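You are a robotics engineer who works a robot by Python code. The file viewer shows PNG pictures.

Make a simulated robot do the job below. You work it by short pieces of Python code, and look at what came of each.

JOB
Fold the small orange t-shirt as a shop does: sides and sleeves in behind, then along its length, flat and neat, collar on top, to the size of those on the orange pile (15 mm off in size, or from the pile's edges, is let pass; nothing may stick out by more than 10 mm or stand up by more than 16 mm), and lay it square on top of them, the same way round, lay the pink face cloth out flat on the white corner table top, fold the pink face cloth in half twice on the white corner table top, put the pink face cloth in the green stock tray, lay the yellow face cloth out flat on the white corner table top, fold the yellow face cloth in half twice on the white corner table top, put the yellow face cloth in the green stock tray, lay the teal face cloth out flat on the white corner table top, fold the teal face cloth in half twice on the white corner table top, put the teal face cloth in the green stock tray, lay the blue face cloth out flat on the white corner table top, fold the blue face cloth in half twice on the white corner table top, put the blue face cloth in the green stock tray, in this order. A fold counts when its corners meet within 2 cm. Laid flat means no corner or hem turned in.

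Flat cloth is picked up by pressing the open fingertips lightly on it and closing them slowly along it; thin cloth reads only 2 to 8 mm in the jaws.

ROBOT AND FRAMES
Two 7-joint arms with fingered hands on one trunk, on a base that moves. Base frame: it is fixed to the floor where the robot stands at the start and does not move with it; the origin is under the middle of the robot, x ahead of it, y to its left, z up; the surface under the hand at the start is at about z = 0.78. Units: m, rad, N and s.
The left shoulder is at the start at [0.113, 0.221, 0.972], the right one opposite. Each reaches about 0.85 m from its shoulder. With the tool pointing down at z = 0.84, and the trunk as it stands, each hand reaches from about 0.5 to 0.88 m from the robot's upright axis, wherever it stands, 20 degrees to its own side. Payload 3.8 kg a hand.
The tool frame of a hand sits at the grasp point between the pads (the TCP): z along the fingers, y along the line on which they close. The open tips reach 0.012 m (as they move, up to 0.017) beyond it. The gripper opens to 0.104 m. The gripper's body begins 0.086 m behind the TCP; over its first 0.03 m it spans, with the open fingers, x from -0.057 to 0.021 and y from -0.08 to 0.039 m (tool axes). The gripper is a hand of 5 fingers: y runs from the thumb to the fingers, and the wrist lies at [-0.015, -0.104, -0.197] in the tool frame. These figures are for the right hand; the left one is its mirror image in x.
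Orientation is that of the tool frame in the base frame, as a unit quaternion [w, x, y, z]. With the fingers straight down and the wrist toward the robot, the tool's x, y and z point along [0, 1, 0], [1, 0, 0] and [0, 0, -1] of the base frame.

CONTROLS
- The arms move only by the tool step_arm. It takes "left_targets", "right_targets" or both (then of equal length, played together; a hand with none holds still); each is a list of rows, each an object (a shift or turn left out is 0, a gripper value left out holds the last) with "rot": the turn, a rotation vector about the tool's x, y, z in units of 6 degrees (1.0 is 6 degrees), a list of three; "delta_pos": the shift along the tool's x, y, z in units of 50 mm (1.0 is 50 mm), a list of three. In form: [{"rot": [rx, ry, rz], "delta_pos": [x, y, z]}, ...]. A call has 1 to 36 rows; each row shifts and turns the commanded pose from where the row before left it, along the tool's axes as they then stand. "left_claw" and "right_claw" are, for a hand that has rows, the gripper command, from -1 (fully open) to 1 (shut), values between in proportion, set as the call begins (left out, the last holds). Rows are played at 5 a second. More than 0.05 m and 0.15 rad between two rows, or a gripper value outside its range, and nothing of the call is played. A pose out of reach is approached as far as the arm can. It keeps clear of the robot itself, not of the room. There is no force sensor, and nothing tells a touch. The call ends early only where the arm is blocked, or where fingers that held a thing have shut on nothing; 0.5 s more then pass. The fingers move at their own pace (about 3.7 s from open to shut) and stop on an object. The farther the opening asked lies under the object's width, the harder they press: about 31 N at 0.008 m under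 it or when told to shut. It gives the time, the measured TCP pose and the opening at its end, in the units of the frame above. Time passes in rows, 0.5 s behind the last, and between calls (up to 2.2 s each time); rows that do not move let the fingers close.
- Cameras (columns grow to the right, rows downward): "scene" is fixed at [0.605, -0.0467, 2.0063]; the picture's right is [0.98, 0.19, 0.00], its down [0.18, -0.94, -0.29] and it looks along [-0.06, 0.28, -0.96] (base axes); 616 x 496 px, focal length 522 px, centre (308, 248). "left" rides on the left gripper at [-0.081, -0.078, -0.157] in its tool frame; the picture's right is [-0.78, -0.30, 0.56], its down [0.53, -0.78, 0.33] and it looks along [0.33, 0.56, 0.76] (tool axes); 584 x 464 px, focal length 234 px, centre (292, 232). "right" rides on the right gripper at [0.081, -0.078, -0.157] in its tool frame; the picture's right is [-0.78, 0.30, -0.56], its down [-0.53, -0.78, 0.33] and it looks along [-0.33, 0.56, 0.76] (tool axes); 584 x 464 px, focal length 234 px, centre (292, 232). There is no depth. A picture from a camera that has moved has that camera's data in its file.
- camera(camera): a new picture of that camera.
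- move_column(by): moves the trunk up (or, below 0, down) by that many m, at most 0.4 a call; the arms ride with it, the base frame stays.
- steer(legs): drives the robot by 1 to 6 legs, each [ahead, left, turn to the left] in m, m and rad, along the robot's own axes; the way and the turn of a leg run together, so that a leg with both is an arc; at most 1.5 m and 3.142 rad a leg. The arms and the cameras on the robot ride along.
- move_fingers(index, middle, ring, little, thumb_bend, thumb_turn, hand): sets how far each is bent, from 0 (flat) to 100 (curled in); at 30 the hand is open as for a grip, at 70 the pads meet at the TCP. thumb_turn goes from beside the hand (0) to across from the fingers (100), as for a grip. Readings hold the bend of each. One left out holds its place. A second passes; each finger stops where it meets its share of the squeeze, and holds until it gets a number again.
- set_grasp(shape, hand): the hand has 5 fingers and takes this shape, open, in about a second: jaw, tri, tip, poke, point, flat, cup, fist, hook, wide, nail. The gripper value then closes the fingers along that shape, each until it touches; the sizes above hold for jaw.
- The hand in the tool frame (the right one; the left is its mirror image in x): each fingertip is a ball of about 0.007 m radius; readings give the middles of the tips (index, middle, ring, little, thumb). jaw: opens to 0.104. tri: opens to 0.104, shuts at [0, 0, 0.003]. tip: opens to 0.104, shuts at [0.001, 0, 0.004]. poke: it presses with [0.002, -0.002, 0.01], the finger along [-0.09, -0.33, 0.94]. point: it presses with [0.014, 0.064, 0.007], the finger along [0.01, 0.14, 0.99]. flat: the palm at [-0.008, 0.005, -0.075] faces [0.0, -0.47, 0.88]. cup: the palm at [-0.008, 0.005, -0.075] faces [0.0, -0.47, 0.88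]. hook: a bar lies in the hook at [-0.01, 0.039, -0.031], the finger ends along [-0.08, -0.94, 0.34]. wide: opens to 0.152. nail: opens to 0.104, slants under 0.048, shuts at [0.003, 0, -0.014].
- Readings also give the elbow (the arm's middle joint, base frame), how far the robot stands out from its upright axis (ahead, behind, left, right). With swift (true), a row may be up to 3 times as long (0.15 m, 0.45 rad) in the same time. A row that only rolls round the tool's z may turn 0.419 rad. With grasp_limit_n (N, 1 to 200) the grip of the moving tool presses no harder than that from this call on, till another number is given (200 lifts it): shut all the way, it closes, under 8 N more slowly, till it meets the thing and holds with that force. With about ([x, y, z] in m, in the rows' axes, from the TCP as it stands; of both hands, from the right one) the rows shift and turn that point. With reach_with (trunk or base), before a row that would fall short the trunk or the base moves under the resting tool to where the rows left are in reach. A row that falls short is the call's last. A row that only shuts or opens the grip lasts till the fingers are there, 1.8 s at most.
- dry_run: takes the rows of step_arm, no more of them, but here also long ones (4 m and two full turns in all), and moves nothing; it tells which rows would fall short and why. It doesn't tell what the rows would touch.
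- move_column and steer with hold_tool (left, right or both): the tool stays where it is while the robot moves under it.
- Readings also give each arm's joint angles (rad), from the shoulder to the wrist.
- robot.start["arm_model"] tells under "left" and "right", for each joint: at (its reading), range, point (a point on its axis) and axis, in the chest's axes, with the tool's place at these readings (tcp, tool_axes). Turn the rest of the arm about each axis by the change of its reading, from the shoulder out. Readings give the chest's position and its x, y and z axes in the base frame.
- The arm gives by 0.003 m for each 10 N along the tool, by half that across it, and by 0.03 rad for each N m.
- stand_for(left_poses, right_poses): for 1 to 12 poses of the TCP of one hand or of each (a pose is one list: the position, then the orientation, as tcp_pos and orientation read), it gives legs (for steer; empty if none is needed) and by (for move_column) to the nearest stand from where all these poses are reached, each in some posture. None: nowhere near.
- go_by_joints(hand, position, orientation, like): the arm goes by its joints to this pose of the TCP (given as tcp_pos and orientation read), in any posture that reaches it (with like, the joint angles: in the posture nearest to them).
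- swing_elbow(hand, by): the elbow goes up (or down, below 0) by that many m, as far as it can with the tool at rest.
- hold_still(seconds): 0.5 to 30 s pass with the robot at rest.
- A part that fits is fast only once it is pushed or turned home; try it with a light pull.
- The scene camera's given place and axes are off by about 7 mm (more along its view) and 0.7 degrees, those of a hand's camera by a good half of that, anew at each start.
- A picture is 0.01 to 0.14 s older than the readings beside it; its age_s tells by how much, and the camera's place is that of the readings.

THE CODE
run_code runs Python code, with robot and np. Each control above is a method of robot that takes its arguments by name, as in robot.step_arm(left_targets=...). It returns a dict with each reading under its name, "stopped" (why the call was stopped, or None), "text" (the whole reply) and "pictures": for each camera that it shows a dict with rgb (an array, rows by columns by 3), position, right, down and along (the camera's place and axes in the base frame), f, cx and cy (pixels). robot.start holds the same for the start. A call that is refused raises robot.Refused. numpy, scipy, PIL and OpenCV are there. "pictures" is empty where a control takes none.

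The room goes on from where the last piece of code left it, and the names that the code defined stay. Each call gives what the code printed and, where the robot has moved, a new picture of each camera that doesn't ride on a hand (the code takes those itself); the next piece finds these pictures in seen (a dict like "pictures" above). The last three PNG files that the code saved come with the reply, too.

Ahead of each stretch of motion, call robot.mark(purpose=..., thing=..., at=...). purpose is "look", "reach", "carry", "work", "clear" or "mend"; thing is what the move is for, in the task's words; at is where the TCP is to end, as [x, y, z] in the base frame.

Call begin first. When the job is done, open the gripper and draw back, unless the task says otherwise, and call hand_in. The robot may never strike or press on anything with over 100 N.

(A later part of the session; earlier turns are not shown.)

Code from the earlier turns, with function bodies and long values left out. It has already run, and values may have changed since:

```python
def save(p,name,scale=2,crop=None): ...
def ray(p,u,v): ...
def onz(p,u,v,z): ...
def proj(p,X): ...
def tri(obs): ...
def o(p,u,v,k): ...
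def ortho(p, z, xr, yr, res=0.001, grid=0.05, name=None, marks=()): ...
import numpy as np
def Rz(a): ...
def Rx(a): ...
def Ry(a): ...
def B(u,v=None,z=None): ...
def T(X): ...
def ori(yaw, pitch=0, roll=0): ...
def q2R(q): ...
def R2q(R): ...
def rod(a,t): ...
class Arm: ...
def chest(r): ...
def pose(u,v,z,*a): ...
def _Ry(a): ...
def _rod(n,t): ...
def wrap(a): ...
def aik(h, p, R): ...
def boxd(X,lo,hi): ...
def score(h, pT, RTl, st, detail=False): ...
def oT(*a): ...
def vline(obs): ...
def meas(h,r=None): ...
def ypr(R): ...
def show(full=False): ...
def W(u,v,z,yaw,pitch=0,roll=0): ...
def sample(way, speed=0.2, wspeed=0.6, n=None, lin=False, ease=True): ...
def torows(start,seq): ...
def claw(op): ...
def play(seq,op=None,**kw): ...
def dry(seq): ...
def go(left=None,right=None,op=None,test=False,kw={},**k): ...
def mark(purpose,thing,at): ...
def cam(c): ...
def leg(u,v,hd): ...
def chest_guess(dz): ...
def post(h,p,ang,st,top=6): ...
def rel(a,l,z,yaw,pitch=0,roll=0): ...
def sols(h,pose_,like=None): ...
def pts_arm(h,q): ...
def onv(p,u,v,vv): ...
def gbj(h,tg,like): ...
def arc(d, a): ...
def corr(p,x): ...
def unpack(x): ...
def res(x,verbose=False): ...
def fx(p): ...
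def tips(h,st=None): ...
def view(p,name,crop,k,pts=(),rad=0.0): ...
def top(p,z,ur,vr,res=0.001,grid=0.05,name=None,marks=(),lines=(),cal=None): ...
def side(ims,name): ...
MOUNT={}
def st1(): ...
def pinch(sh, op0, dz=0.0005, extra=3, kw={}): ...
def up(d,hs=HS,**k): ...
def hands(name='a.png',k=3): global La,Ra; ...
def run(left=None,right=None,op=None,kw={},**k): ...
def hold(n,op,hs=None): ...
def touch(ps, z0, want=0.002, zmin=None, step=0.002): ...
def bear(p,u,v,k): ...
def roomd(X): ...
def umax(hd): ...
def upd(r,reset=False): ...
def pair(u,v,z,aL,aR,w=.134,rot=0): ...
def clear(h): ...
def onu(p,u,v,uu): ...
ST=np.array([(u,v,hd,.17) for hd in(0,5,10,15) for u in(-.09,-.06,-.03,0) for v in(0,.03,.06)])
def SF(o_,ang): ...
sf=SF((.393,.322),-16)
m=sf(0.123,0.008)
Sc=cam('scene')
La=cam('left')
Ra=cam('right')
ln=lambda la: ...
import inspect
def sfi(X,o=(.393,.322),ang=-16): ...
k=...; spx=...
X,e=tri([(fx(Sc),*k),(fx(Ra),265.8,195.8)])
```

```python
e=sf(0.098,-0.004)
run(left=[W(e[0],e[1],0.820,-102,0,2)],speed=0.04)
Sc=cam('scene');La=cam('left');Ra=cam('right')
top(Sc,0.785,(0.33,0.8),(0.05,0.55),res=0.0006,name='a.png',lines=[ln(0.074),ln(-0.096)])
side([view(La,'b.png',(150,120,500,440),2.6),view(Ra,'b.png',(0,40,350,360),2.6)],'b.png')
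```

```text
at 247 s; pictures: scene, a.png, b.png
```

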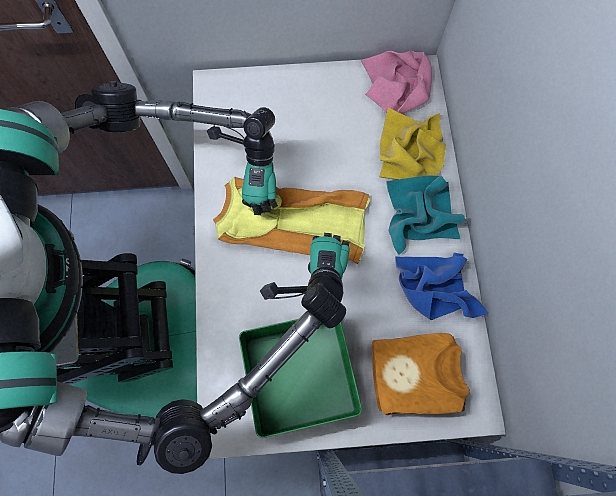

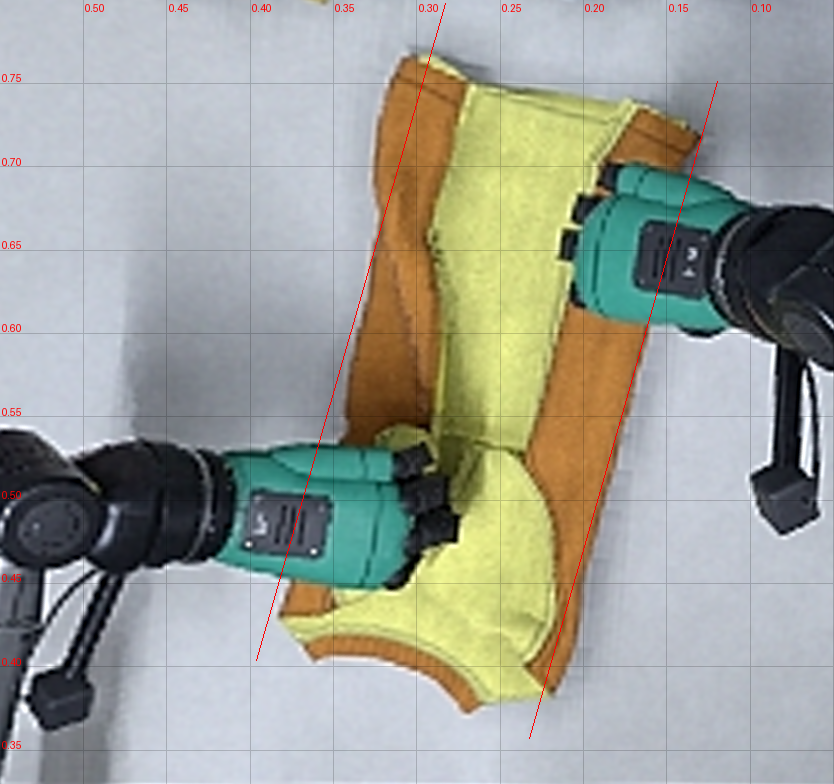

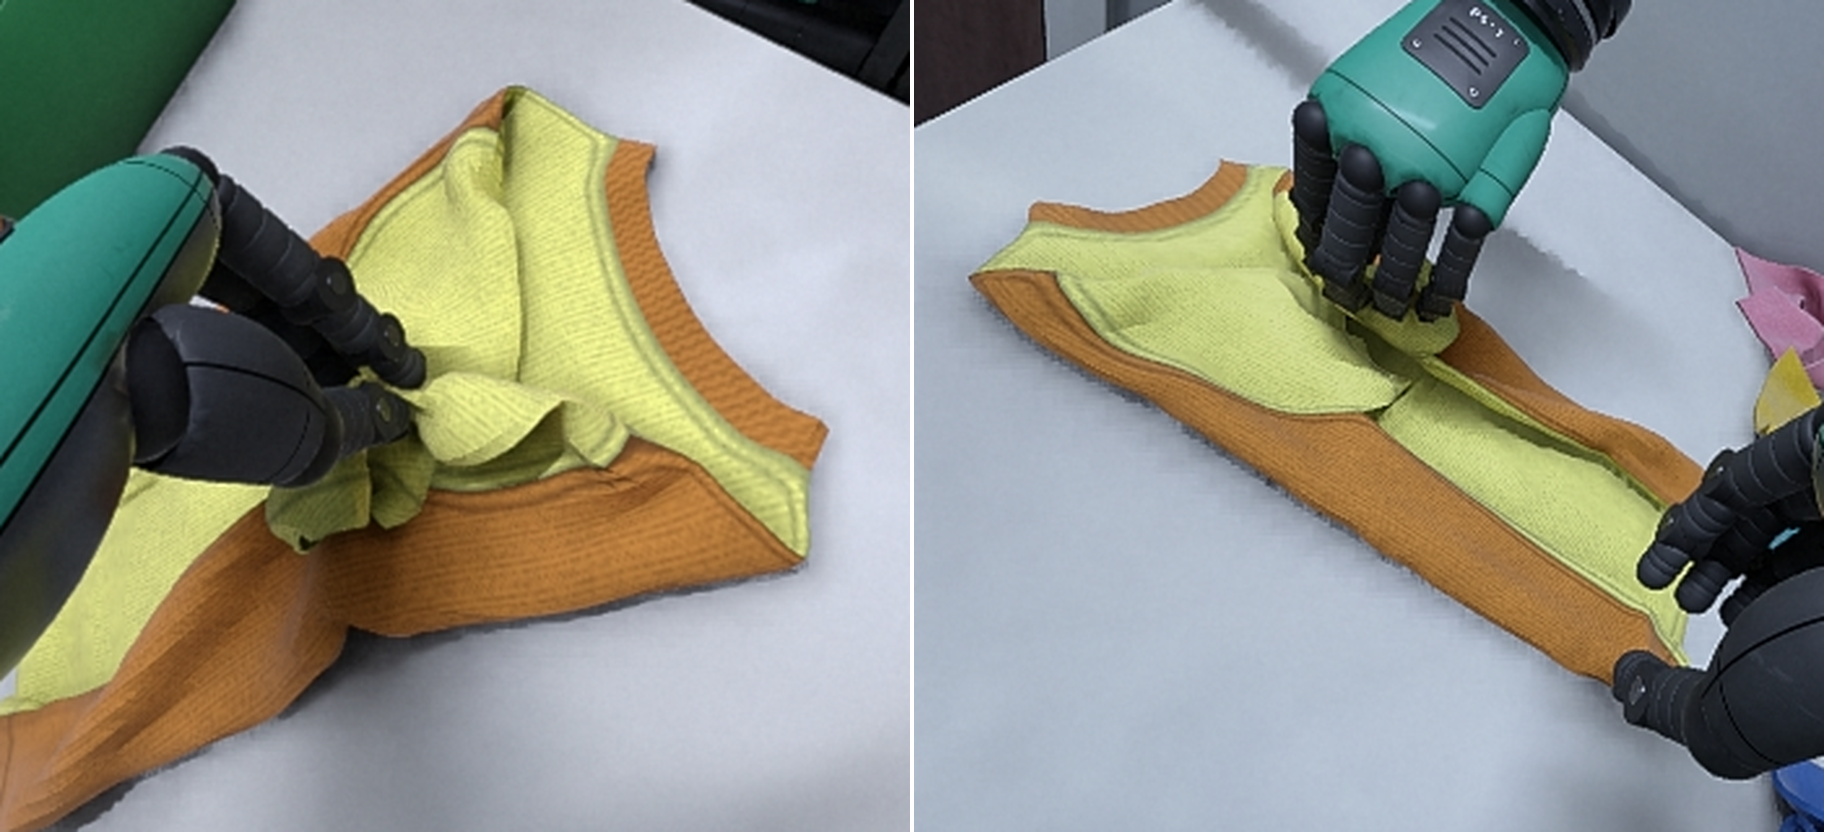

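```python
e=sf(0.104,-0.012)
run(left=[W(e[0],e[1],0.803,-102,0,2)],speed=0.04)
mark('clear','orange t-shirt: let go of the left sleeve',W(e[0],e[1]+0.02,0.86,-102,0,2))
hold(4,{'left':0.022})
e2=sf(0.10,0.005)
run(left=[W(e[0],e[1],0.825,-102,0,2),W(e2[0],e2[1]+0.05,0.875,-102,0,2)],speed=0.1)
Sc=cam('scene');La=cam('left');Ra=cam('right')
top(Sc,0.785,(0.33,0.8),(0.05,0.55),res=0.0006,name='a.png',lines=[ln(0.074),ln(-0.096)])
side([view(La,'b.png',(150,120,500,440),2.6),view(Ra,'b.png',(0,40,350,360),2.6)],'b.png')
```

```text
at 251 s; pictures: scene, a.png, b.png
```

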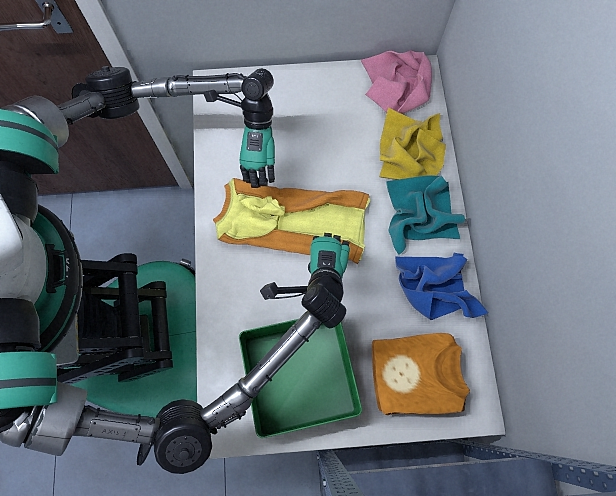

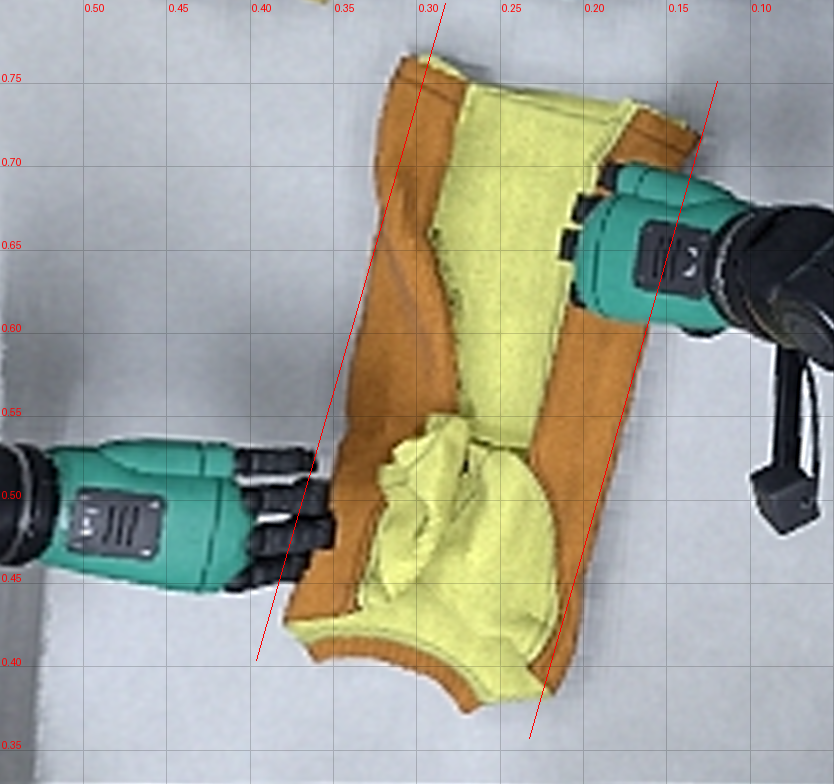

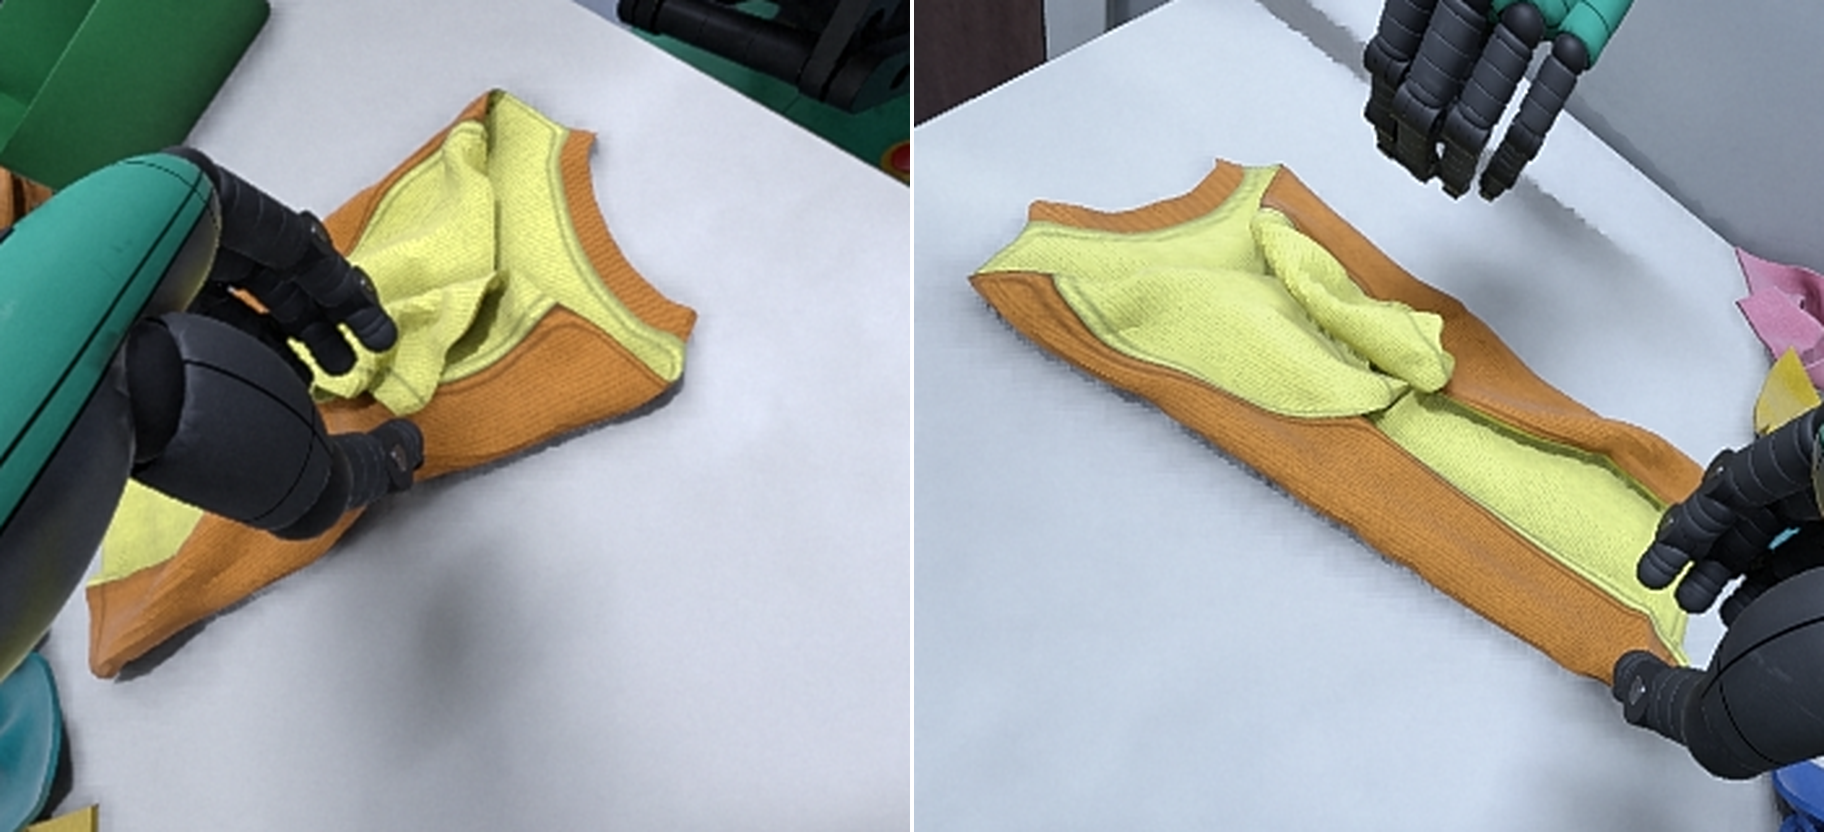

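```python
side([view(La,'b.png',(250,190,390,300),6.5),view(Ra,'b.png',(100,100,240,210),6.5)],'b.png')
side([top(La,0.795,(0.36,0.62),(0.18,0.42),res=0.0004,grid=0.02,cal=MOUNT['left']),top(Ra,0.795,(0.36,0.62),(0.18,0.42),res=0.0004,grid=0.02,cal=MOUNT['right']),top(Sc,0.795,(0.36,0.62),(0.18,0.42),res=0.0004,grid=0.02)],'a.png')
for p in (La,Ra): print(T(p['position']))
```

```text
[0.42197845 0.44428978 1.0298    ]
[0.52206714 0.02312466 1.06      ]
at 251 s; pictures: b.png, a.png
```

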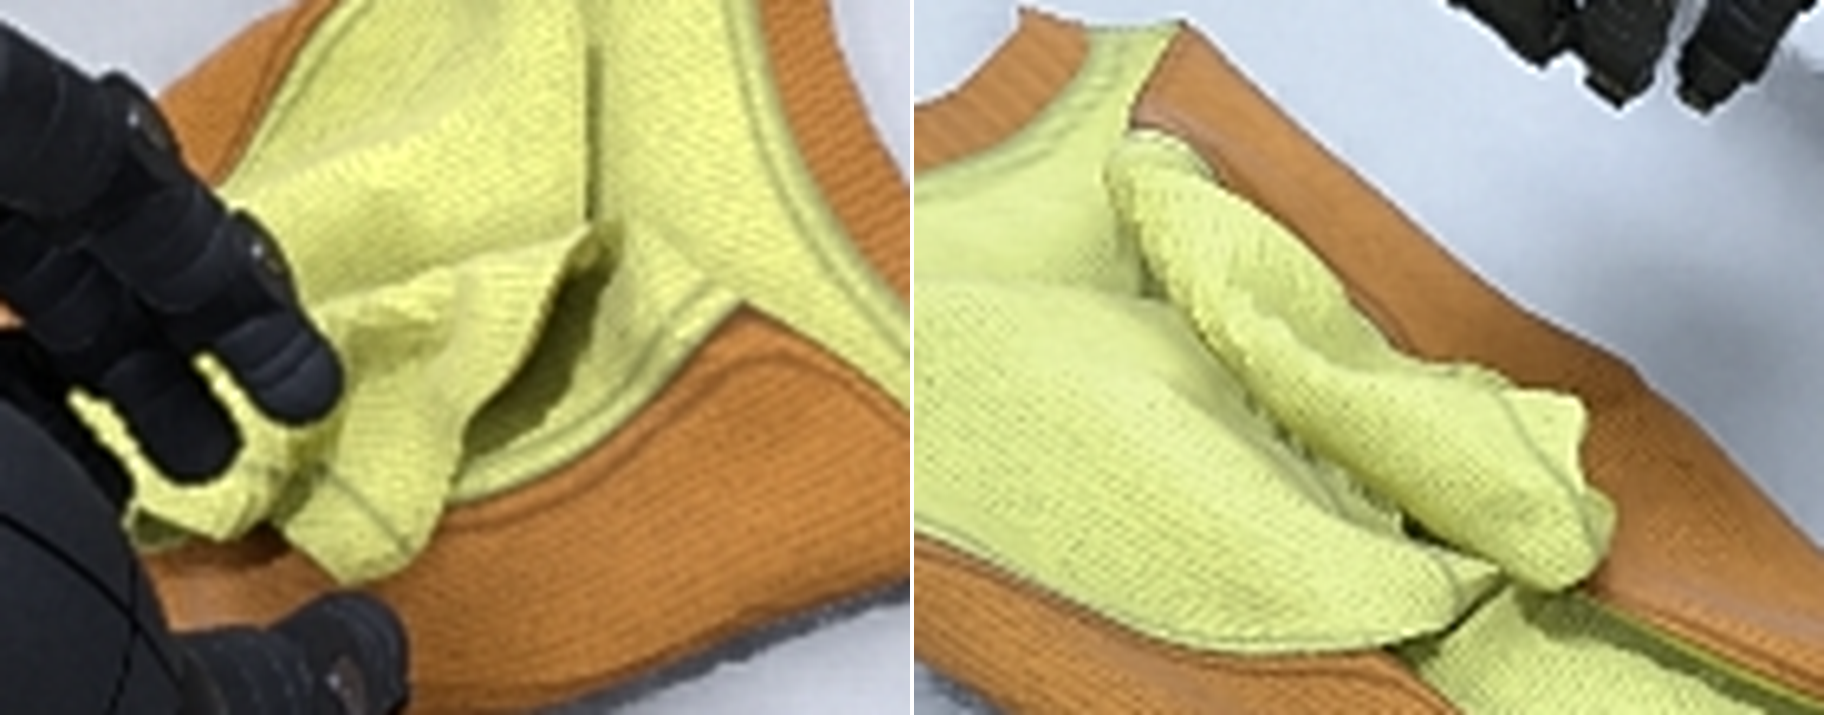

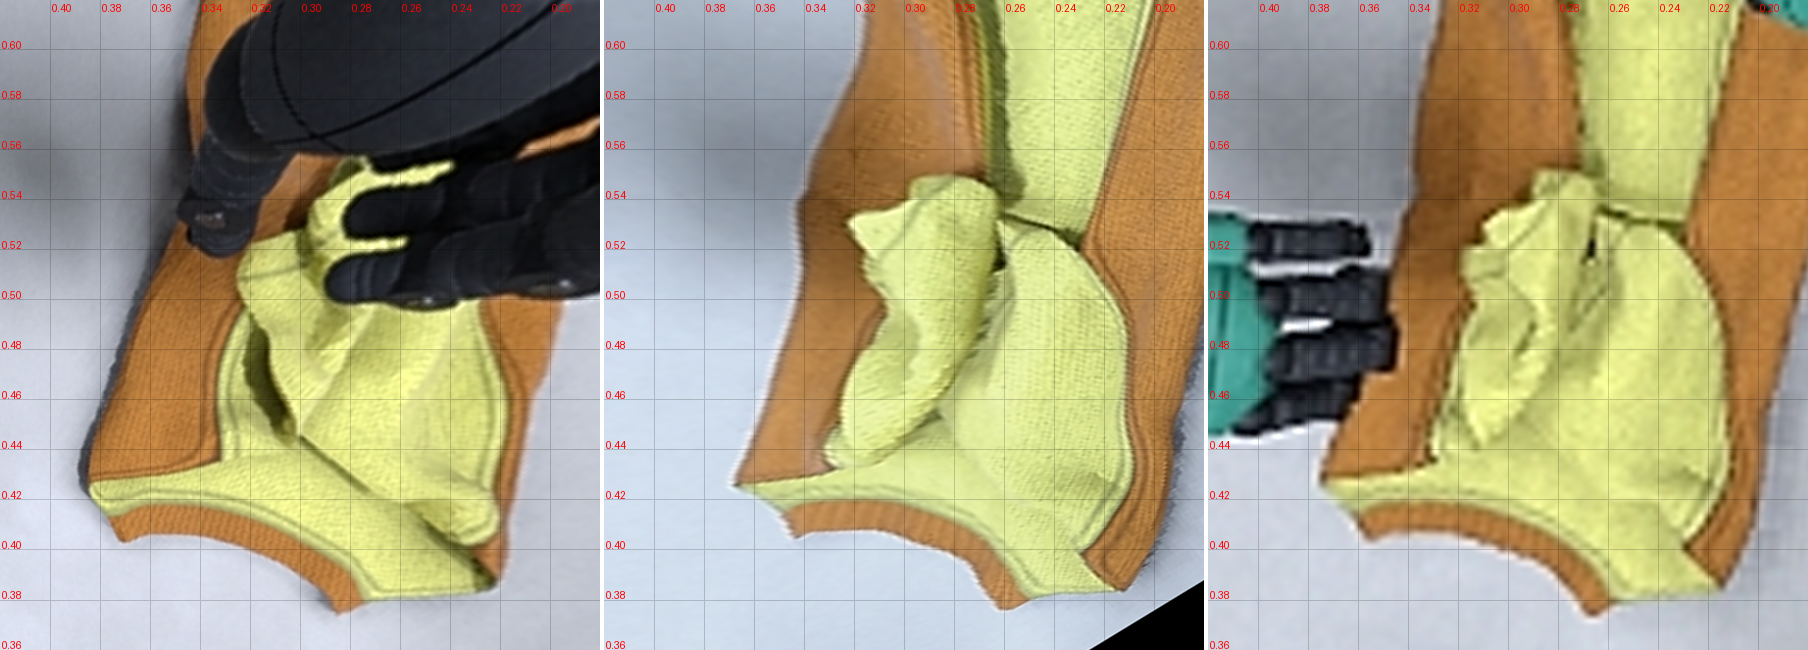

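```python
def Ws(al,la,z,*a): 
    p=sf(al,la);return W(p[0],p[1],z,*a)
mark('work','orange t-shirt: smooth the left sleeve flat',Ws(0.118,-0.07,0.813,-102,0,2))
run(left=[Ws(0.112,0.075,0.835,-102,0,2),Ws(0.118,0.066,0.812,-102,0,2),Ws(0.120,0.045,0.808,-102,0,2),Ws(0.120,0.0,0.811,-102,0,2)],speed=0.07)
def look(ur=(0.33,0.8),vr=(0.05,0.55),lc=(150,120,500,440),rc=(0,40,350,360),lines=(),z=0.785,res=0.0006,k=2.6):
    global Sc,La,Ra
    Sc=cam('scene');La=cam('left');Ra=cam('right')
    top(Sc,z,ur,vr,res=res,name='a.png',lines=lines)
    side([view(La,'b.png',lc,k),view(Ra,'b.png',rc,k)],'b.png')
look(lines=[ln(0.074),ln(-0.096)])
```

```text
at 254 s; pictures: scene, a.png, b.png
```

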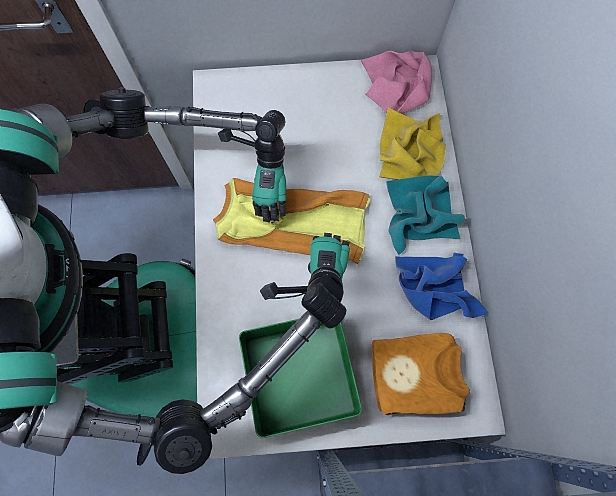

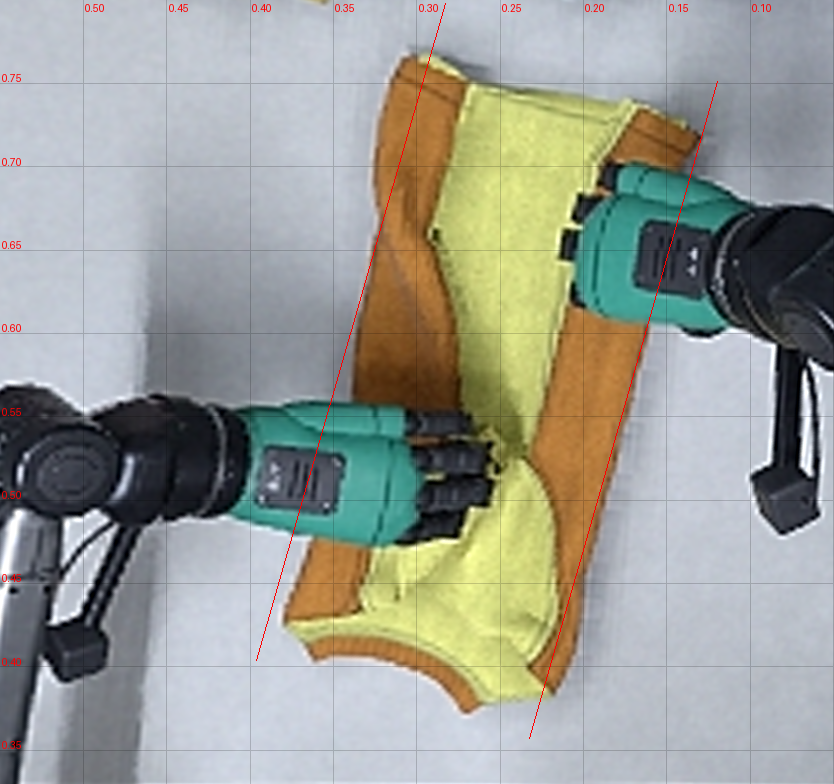

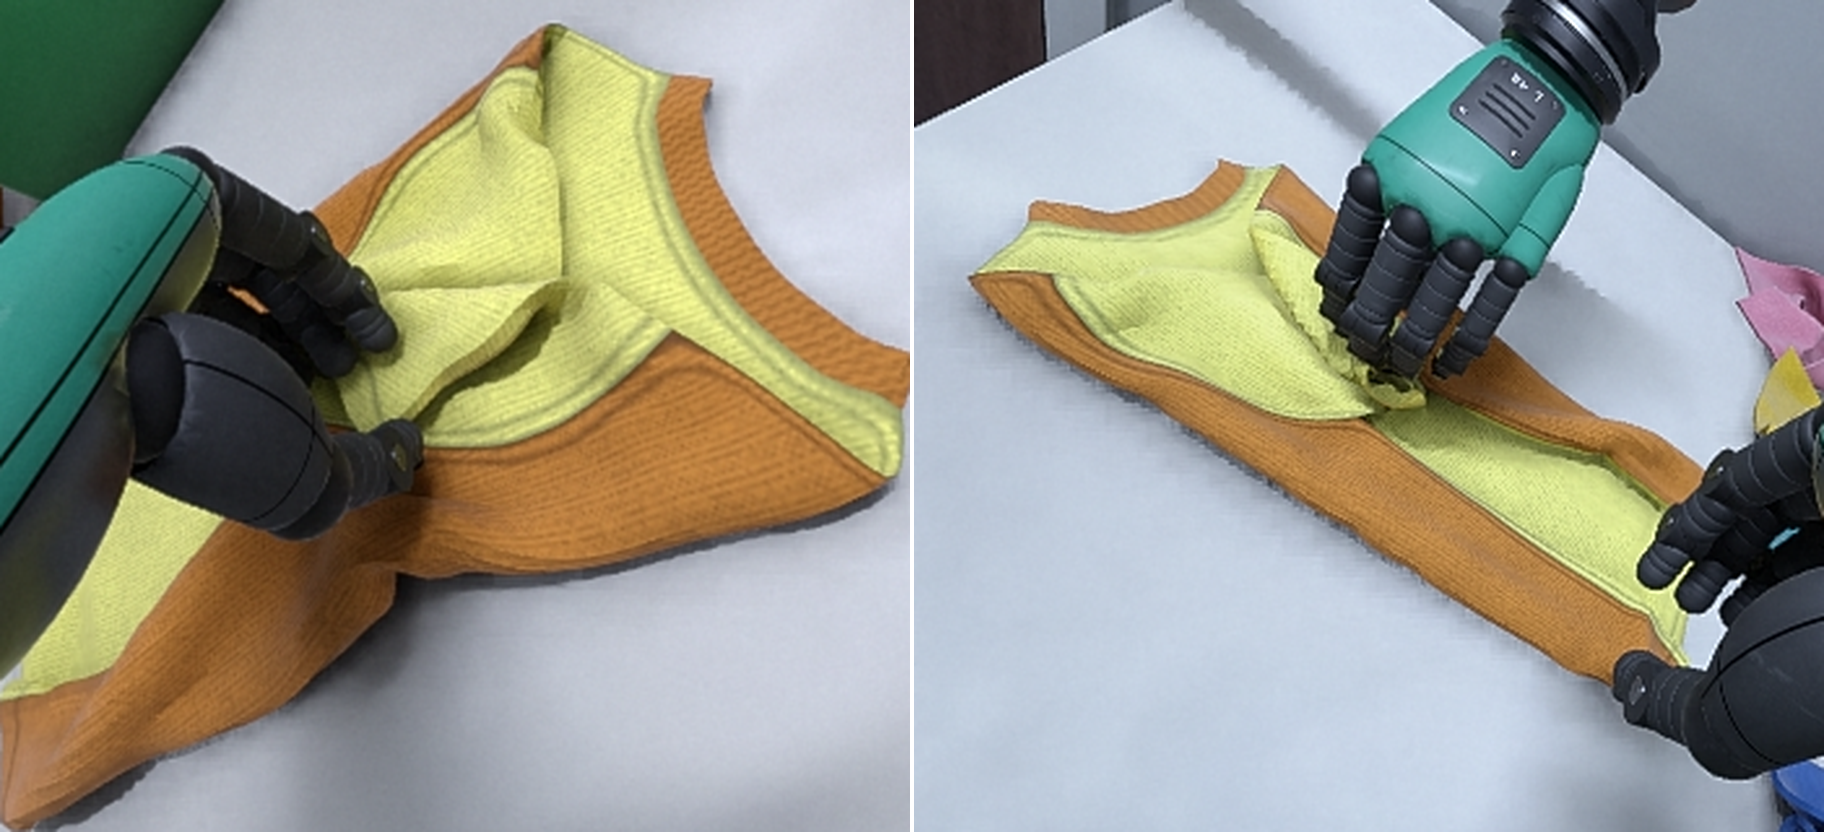

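```python
run(left=[Ws(0.114,-0.02,0.815,-102,0,2),Ws(0.108,-0.05,0.816,-102,0,2)],speed=0.05)
look(lines=[ln(0.074),ln(-0.096)])
```

```text
at 256 s; pictures: scene, a.png, b.png
```

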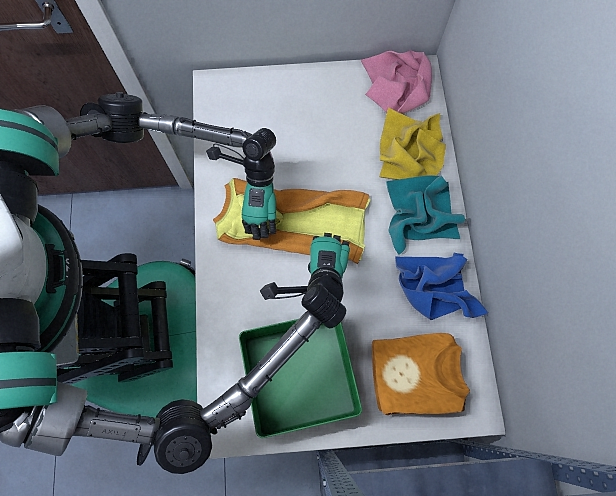

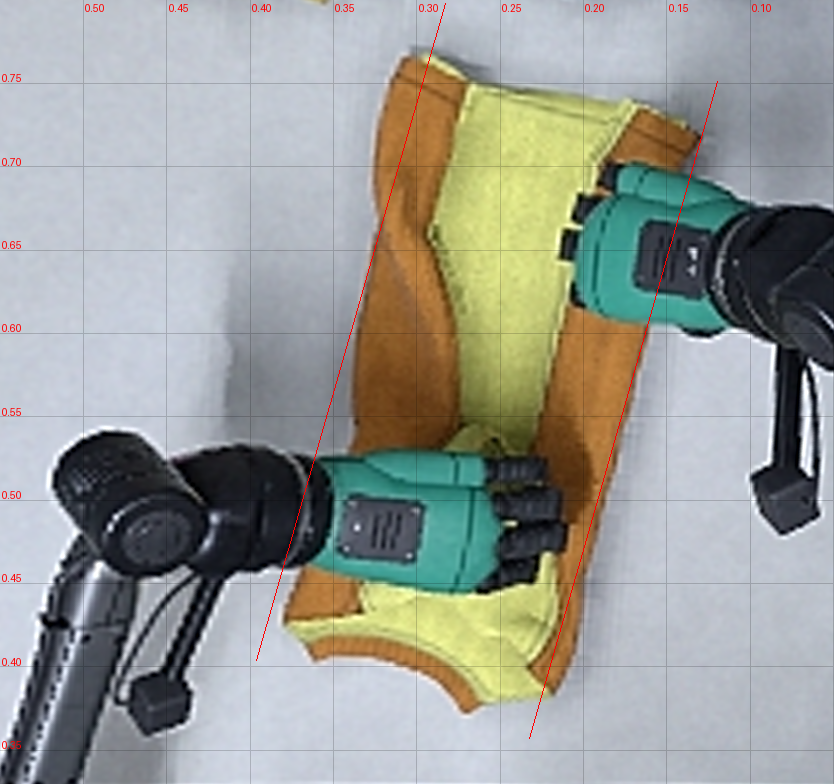

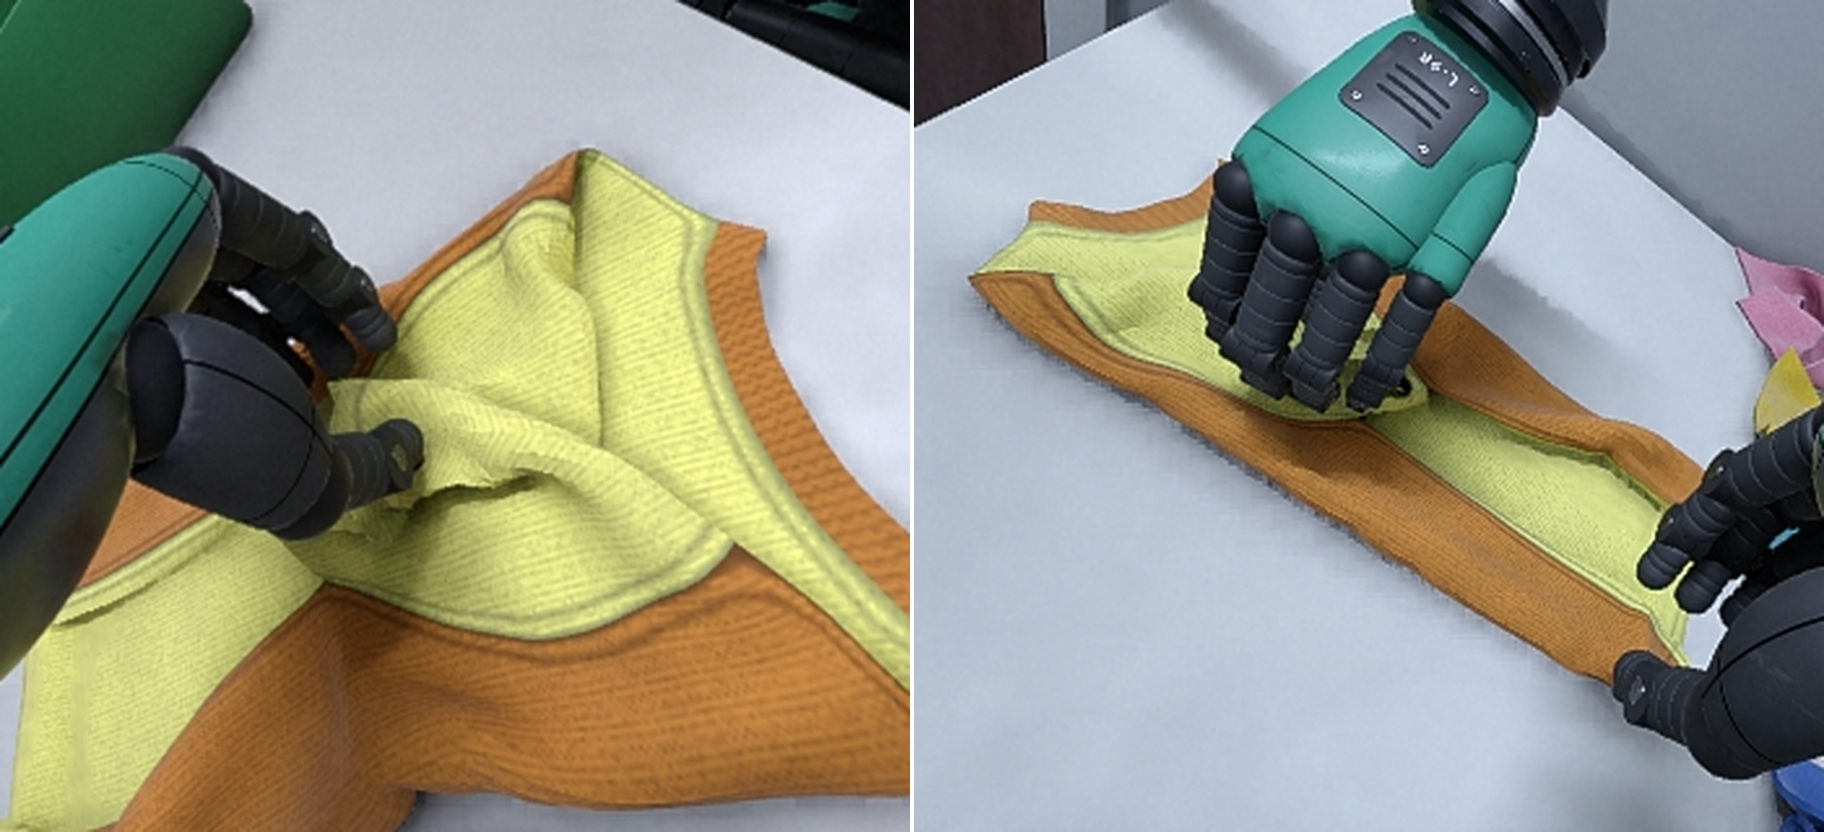

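```python
run(left=[Ws(0.104,-0.07,0.814,-102,0,2),Ws(0.100,-0.098,0.815,-102,0,2),Ws(0.098,-0.108,0.835,-102,0,2)],speed=0.05)
mark('clear','orange t-shirt',Ws(0.12,0.06,0.9,-90,0,2))
run(left=[Ws(0.10,-0.09,0.87,-100,0,2),Ws(0.12,0.08,0.9,-90,0,2)],speed=0.2)
look(lines=[ln(0.074),ln(-0.096)])
```

```text
at 260 s; pictures: scene, a.png, b.png
```

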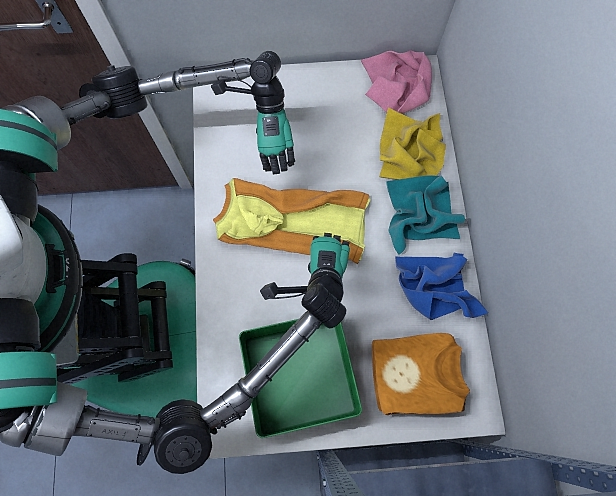

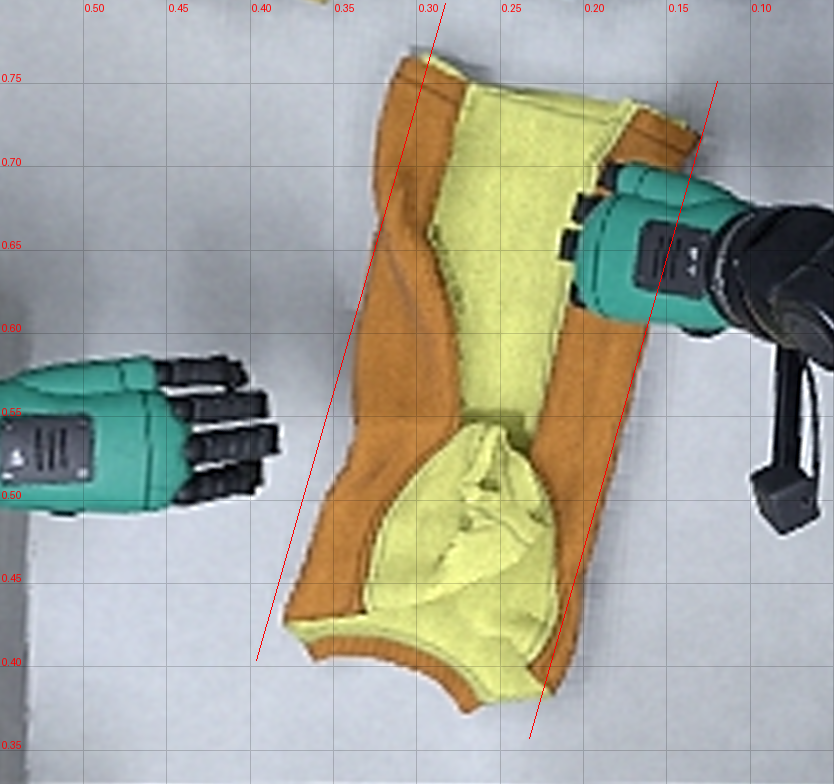

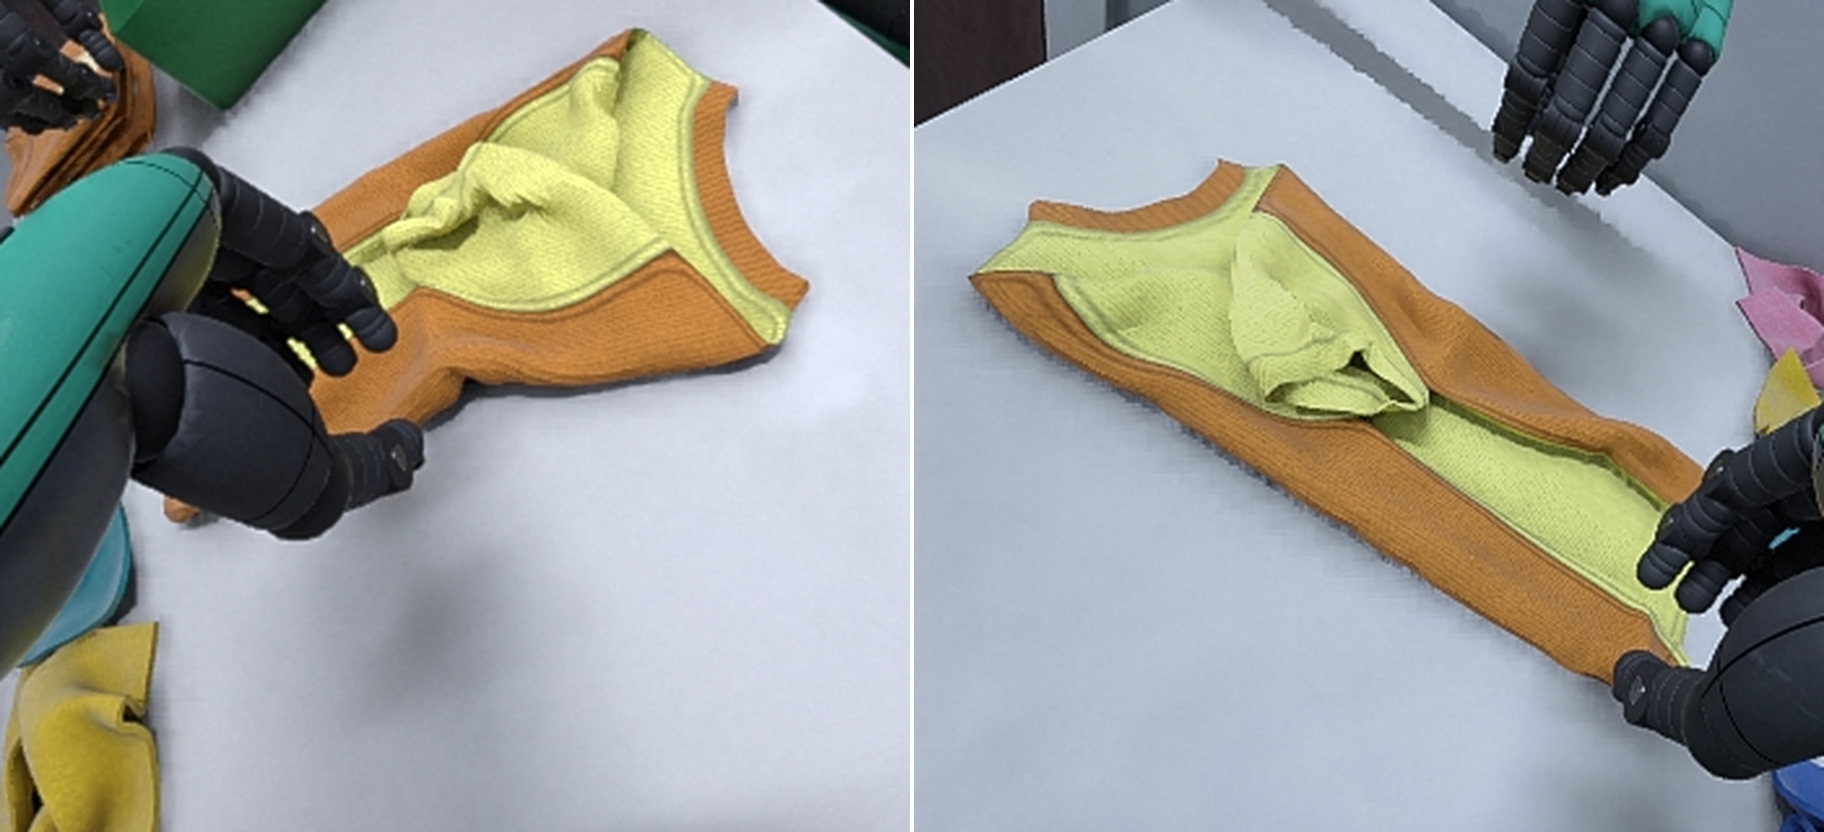

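```python
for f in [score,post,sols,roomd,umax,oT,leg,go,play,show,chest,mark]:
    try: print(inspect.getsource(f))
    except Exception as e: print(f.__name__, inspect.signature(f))
print(type(ST), (list(ST.keys())[:5],len(ST)) if isinstance(ST,dict) else ST)
show()
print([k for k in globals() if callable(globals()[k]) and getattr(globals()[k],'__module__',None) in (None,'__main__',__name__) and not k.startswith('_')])
```

```text
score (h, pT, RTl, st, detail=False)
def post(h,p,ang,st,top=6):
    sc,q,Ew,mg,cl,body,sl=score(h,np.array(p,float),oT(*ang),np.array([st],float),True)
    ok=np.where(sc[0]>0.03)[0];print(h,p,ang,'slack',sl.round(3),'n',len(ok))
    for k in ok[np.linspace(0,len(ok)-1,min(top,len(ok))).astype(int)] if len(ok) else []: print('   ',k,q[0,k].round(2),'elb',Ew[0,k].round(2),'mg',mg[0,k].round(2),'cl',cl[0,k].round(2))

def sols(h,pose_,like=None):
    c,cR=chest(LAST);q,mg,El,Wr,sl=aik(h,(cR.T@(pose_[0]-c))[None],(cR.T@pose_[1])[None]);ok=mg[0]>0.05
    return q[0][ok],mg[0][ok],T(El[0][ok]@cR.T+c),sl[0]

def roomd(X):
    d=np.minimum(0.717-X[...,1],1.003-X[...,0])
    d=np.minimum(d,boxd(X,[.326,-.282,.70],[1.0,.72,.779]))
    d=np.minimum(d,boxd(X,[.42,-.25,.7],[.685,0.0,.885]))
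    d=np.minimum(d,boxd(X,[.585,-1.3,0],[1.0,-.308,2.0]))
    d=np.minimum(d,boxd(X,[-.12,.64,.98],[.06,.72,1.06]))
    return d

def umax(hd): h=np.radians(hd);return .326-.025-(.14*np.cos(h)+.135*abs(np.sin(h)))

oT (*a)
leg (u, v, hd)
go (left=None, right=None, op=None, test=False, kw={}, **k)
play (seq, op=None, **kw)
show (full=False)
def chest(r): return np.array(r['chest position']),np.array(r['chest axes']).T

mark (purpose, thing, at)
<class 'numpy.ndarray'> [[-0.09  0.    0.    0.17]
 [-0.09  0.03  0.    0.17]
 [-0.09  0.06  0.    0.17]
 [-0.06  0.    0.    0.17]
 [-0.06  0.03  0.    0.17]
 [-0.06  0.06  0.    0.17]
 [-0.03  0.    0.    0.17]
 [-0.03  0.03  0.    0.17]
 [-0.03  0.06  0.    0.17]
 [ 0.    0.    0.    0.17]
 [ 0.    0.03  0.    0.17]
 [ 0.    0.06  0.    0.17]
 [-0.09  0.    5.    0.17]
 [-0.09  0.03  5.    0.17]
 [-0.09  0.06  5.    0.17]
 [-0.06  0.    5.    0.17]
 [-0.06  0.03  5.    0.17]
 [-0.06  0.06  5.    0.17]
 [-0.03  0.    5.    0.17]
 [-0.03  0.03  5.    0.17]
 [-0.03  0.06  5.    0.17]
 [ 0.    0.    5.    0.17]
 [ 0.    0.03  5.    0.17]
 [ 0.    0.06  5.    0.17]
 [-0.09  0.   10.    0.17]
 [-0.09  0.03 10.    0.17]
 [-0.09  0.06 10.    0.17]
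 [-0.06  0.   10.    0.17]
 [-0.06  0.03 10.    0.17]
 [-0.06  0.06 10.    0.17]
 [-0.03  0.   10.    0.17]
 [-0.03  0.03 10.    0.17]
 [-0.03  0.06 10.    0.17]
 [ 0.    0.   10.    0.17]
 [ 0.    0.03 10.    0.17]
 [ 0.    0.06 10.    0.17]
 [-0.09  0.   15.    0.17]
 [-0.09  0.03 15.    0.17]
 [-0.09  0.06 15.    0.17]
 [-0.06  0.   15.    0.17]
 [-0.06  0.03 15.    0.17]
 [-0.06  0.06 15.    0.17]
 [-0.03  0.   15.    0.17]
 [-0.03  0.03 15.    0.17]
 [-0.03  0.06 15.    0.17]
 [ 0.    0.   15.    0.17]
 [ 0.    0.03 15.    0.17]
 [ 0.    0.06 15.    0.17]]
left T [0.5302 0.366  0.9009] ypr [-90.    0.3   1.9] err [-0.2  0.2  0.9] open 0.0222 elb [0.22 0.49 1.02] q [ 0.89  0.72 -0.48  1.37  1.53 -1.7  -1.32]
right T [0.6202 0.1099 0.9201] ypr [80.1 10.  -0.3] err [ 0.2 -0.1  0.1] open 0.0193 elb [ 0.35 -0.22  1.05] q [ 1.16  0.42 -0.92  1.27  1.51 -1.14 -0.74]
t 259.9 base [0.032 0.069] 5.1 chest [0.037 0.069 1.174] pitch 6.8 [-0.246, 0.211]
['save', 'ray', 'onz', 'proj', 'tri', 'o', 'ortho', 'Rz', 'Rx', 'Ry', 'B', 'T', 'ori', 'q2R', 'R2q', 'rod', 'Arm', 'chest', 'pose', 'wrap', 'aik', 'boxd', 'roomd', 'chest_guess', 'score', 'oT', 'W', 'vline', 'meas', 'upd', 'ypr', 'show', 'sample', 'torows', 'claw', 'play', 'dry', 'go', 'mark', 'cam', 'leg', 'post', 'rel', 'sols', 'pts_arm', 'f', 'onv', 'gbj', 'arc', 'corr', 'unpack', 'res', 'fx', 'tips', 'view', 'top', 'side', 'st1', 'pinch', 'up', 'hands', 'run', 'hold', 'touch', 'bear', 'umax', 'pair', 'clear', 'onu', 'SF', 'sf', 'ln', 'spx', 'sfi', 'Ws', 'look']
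at 260 s; pictures: none, as the robot has not moved
```

```python
aL=(-16-16,0,-10);aR=(-16+16,0,10)
PL=[(*sf(0.345,0.066),0.79),(*sf(0.185,0.054),0.955),(*sf(0.04,0.041),0.812)]
PR=[(*sf(0.347,-0.072),0.79),(*sf(0.187,-0.076),0.955),(*sf(0.042,-0.079),0.812)]
print(np.round(PL,3),np.round(PR,3))
ST=np.array([[u,v,hd,0.17] for hd in(-10,-5,0,5,10,15) for u in(0,0.03,0.06,0.09) for v in(0.07,0.12,0.17,0.22,0.27)])
def best(h,p,a,ST):
    r=score(h,np.array(p,float),oT(*a),ST)
    return r
r=best('left',PL[0],aL,ST);print(type(r),np.shape(r))
M=np.array([best('left',p,aL,ST) for p in PL]+[best('right',p,aR,ST) for p in PR])
if M.ndim==3: M=M.max(-1)
o_=np.argsort(-M.min(0))
for i in o_[:14]: print(ST[i],M[:,i].round(2))
i=np.where((ST[:,0]==.03)&(ST[:,1]==.07)&(ST[:,2]==5))[0][0];print('now',M[:,i].round(2))
```

```text
[[0.743 0.29  0.79 ]
 [0.586 0.323 0.955]
 [0.443 0.35  0.812]] [[0.707 0.157 0.79 ]
 [0.552 0.197 0.955]
 [0.412 0.234 0.812]]
<class 'numpy.ndarray'> (120,)
[0.09 0.07 0.   0.17] [0.32 0.61 0.31 0.46 0.6  0.41]
[ 0.06  0.12 -5.    0.17] [0.28 0.53 0.27 0.28 0.65 0.52]
[ 0.09  0.07 -5.    0.17] [0.45 0.54 0.27 0.32 0.5  0.36]
[0.09 0.17 5.   0.17] [0.24 0.46 0.24 0.47 0.38 0.27]
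[0.09 0.12 0.   0.17] [0.37 0.52 0.23 0.47 0.57 0.46]
[0.09 0.12 5.   0.17] [0.22 0.53 0.29 0.47 0.5  0.41]
[ 0.06  0.17 -5.    0.17] [0.3  0.46 0.22 0.41 0.63 0.43]
[ 0.06  0.27 -5.    0.17] [0.23 0.39 0.21 0.47 0.47 0.22]
[ 0.06  0.22 -5.    0.17] [0.28 0.41 0.2  0.47 0.54 0.31]
[ 0.09  0.12 -5.    0.17] [0.51 0.48 0.19 0.47 0.64 0.47]
[0.09 0.17 0.   0.17] [0.38 0.45 0.18 0.47 0.45 0.32]
[0.09 0.07 5.   0.17] [0.18 0.63 0.36 0.47 0.64 0.43]
[  0.09   0.07 -10.     0.17] [0.58 0.48 0.23 0.17 0.39 0.32]
[  0.06   0.17 -10.     0.17] [0.44 0.45 0.17 0.26 0.7  0.49]
now [-0.27  0.7   0.55  0.21  0.68  0.52]
at 260 s; pictures: none, as the robot has not moved
```

```python
mark('reach','orange t-shirt: hem corners',W(*PL[0],*aL))
d,a=leg(0.075,0.125,-3);upd(robot.steer(legs=[arc(d,a)]),True)
run(left=[W(PL[0][0]-0.004,PL[0][1],0.835,*aL)],right=[W(PR[0][0]-0.004,PR[0][1],0.835,*aR)],speed=0.2,wspeed=0.7,op={'left':0.036,'right':0.036})
show()
Sc=cam('scene');La=cam('left');Ra=cam('right')
tp=lambda h:[T(t)[:2] for t in tips(h)[[0,1,2,4]]]
mk=tp('left')+tp('right')
side([top(La,0.787,(0.62,0.82),(0.09,0.37),res=0.00035,grid=0.02,cal=MOUNT['left'],marks=mk),top(Ra,0.787,(0.62,0.82),(0.09,0.37),res=0.00035,grid=0.02,cal=MOUNT['right'],marks=mk)],'a.png')
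side([view(La,'b.png',(120,100,500,420),2.4),view(Ra,'b.png',(84,100,464,420),2.4)],'b.png')
print(np.linalg.norm(La['position']-Ra['position']))
```

```text
left T [0.7396 0.2906 0.8344] ypr [-32.2   0.1 -10.2] err [ 0.7  0.3 -0.6] open 0.0355 elb [0.35 0.44 1.01] q [ 0.95  0.45 -0.52  1.05  1.06 -1.13 -0.33]
right T [0.703  0.1579 0.8345] ypr [-0.3 -0.2  9.9] err [ 0.2  0.7 -0.5] open 0.0343 elb [ 0.36 -0.11  1.02] q [ 1.1   0.1  -1.09  1.14  0.48 -1.11  0.96]
t 264.3 base [0.073 0.121] -3.4 chest [0.079 0.125 1.174] pitch 6.8 [-0.246, 0.211]
0.07760547661086814
at 264 s; pictures: scene, a.png, b.png
```

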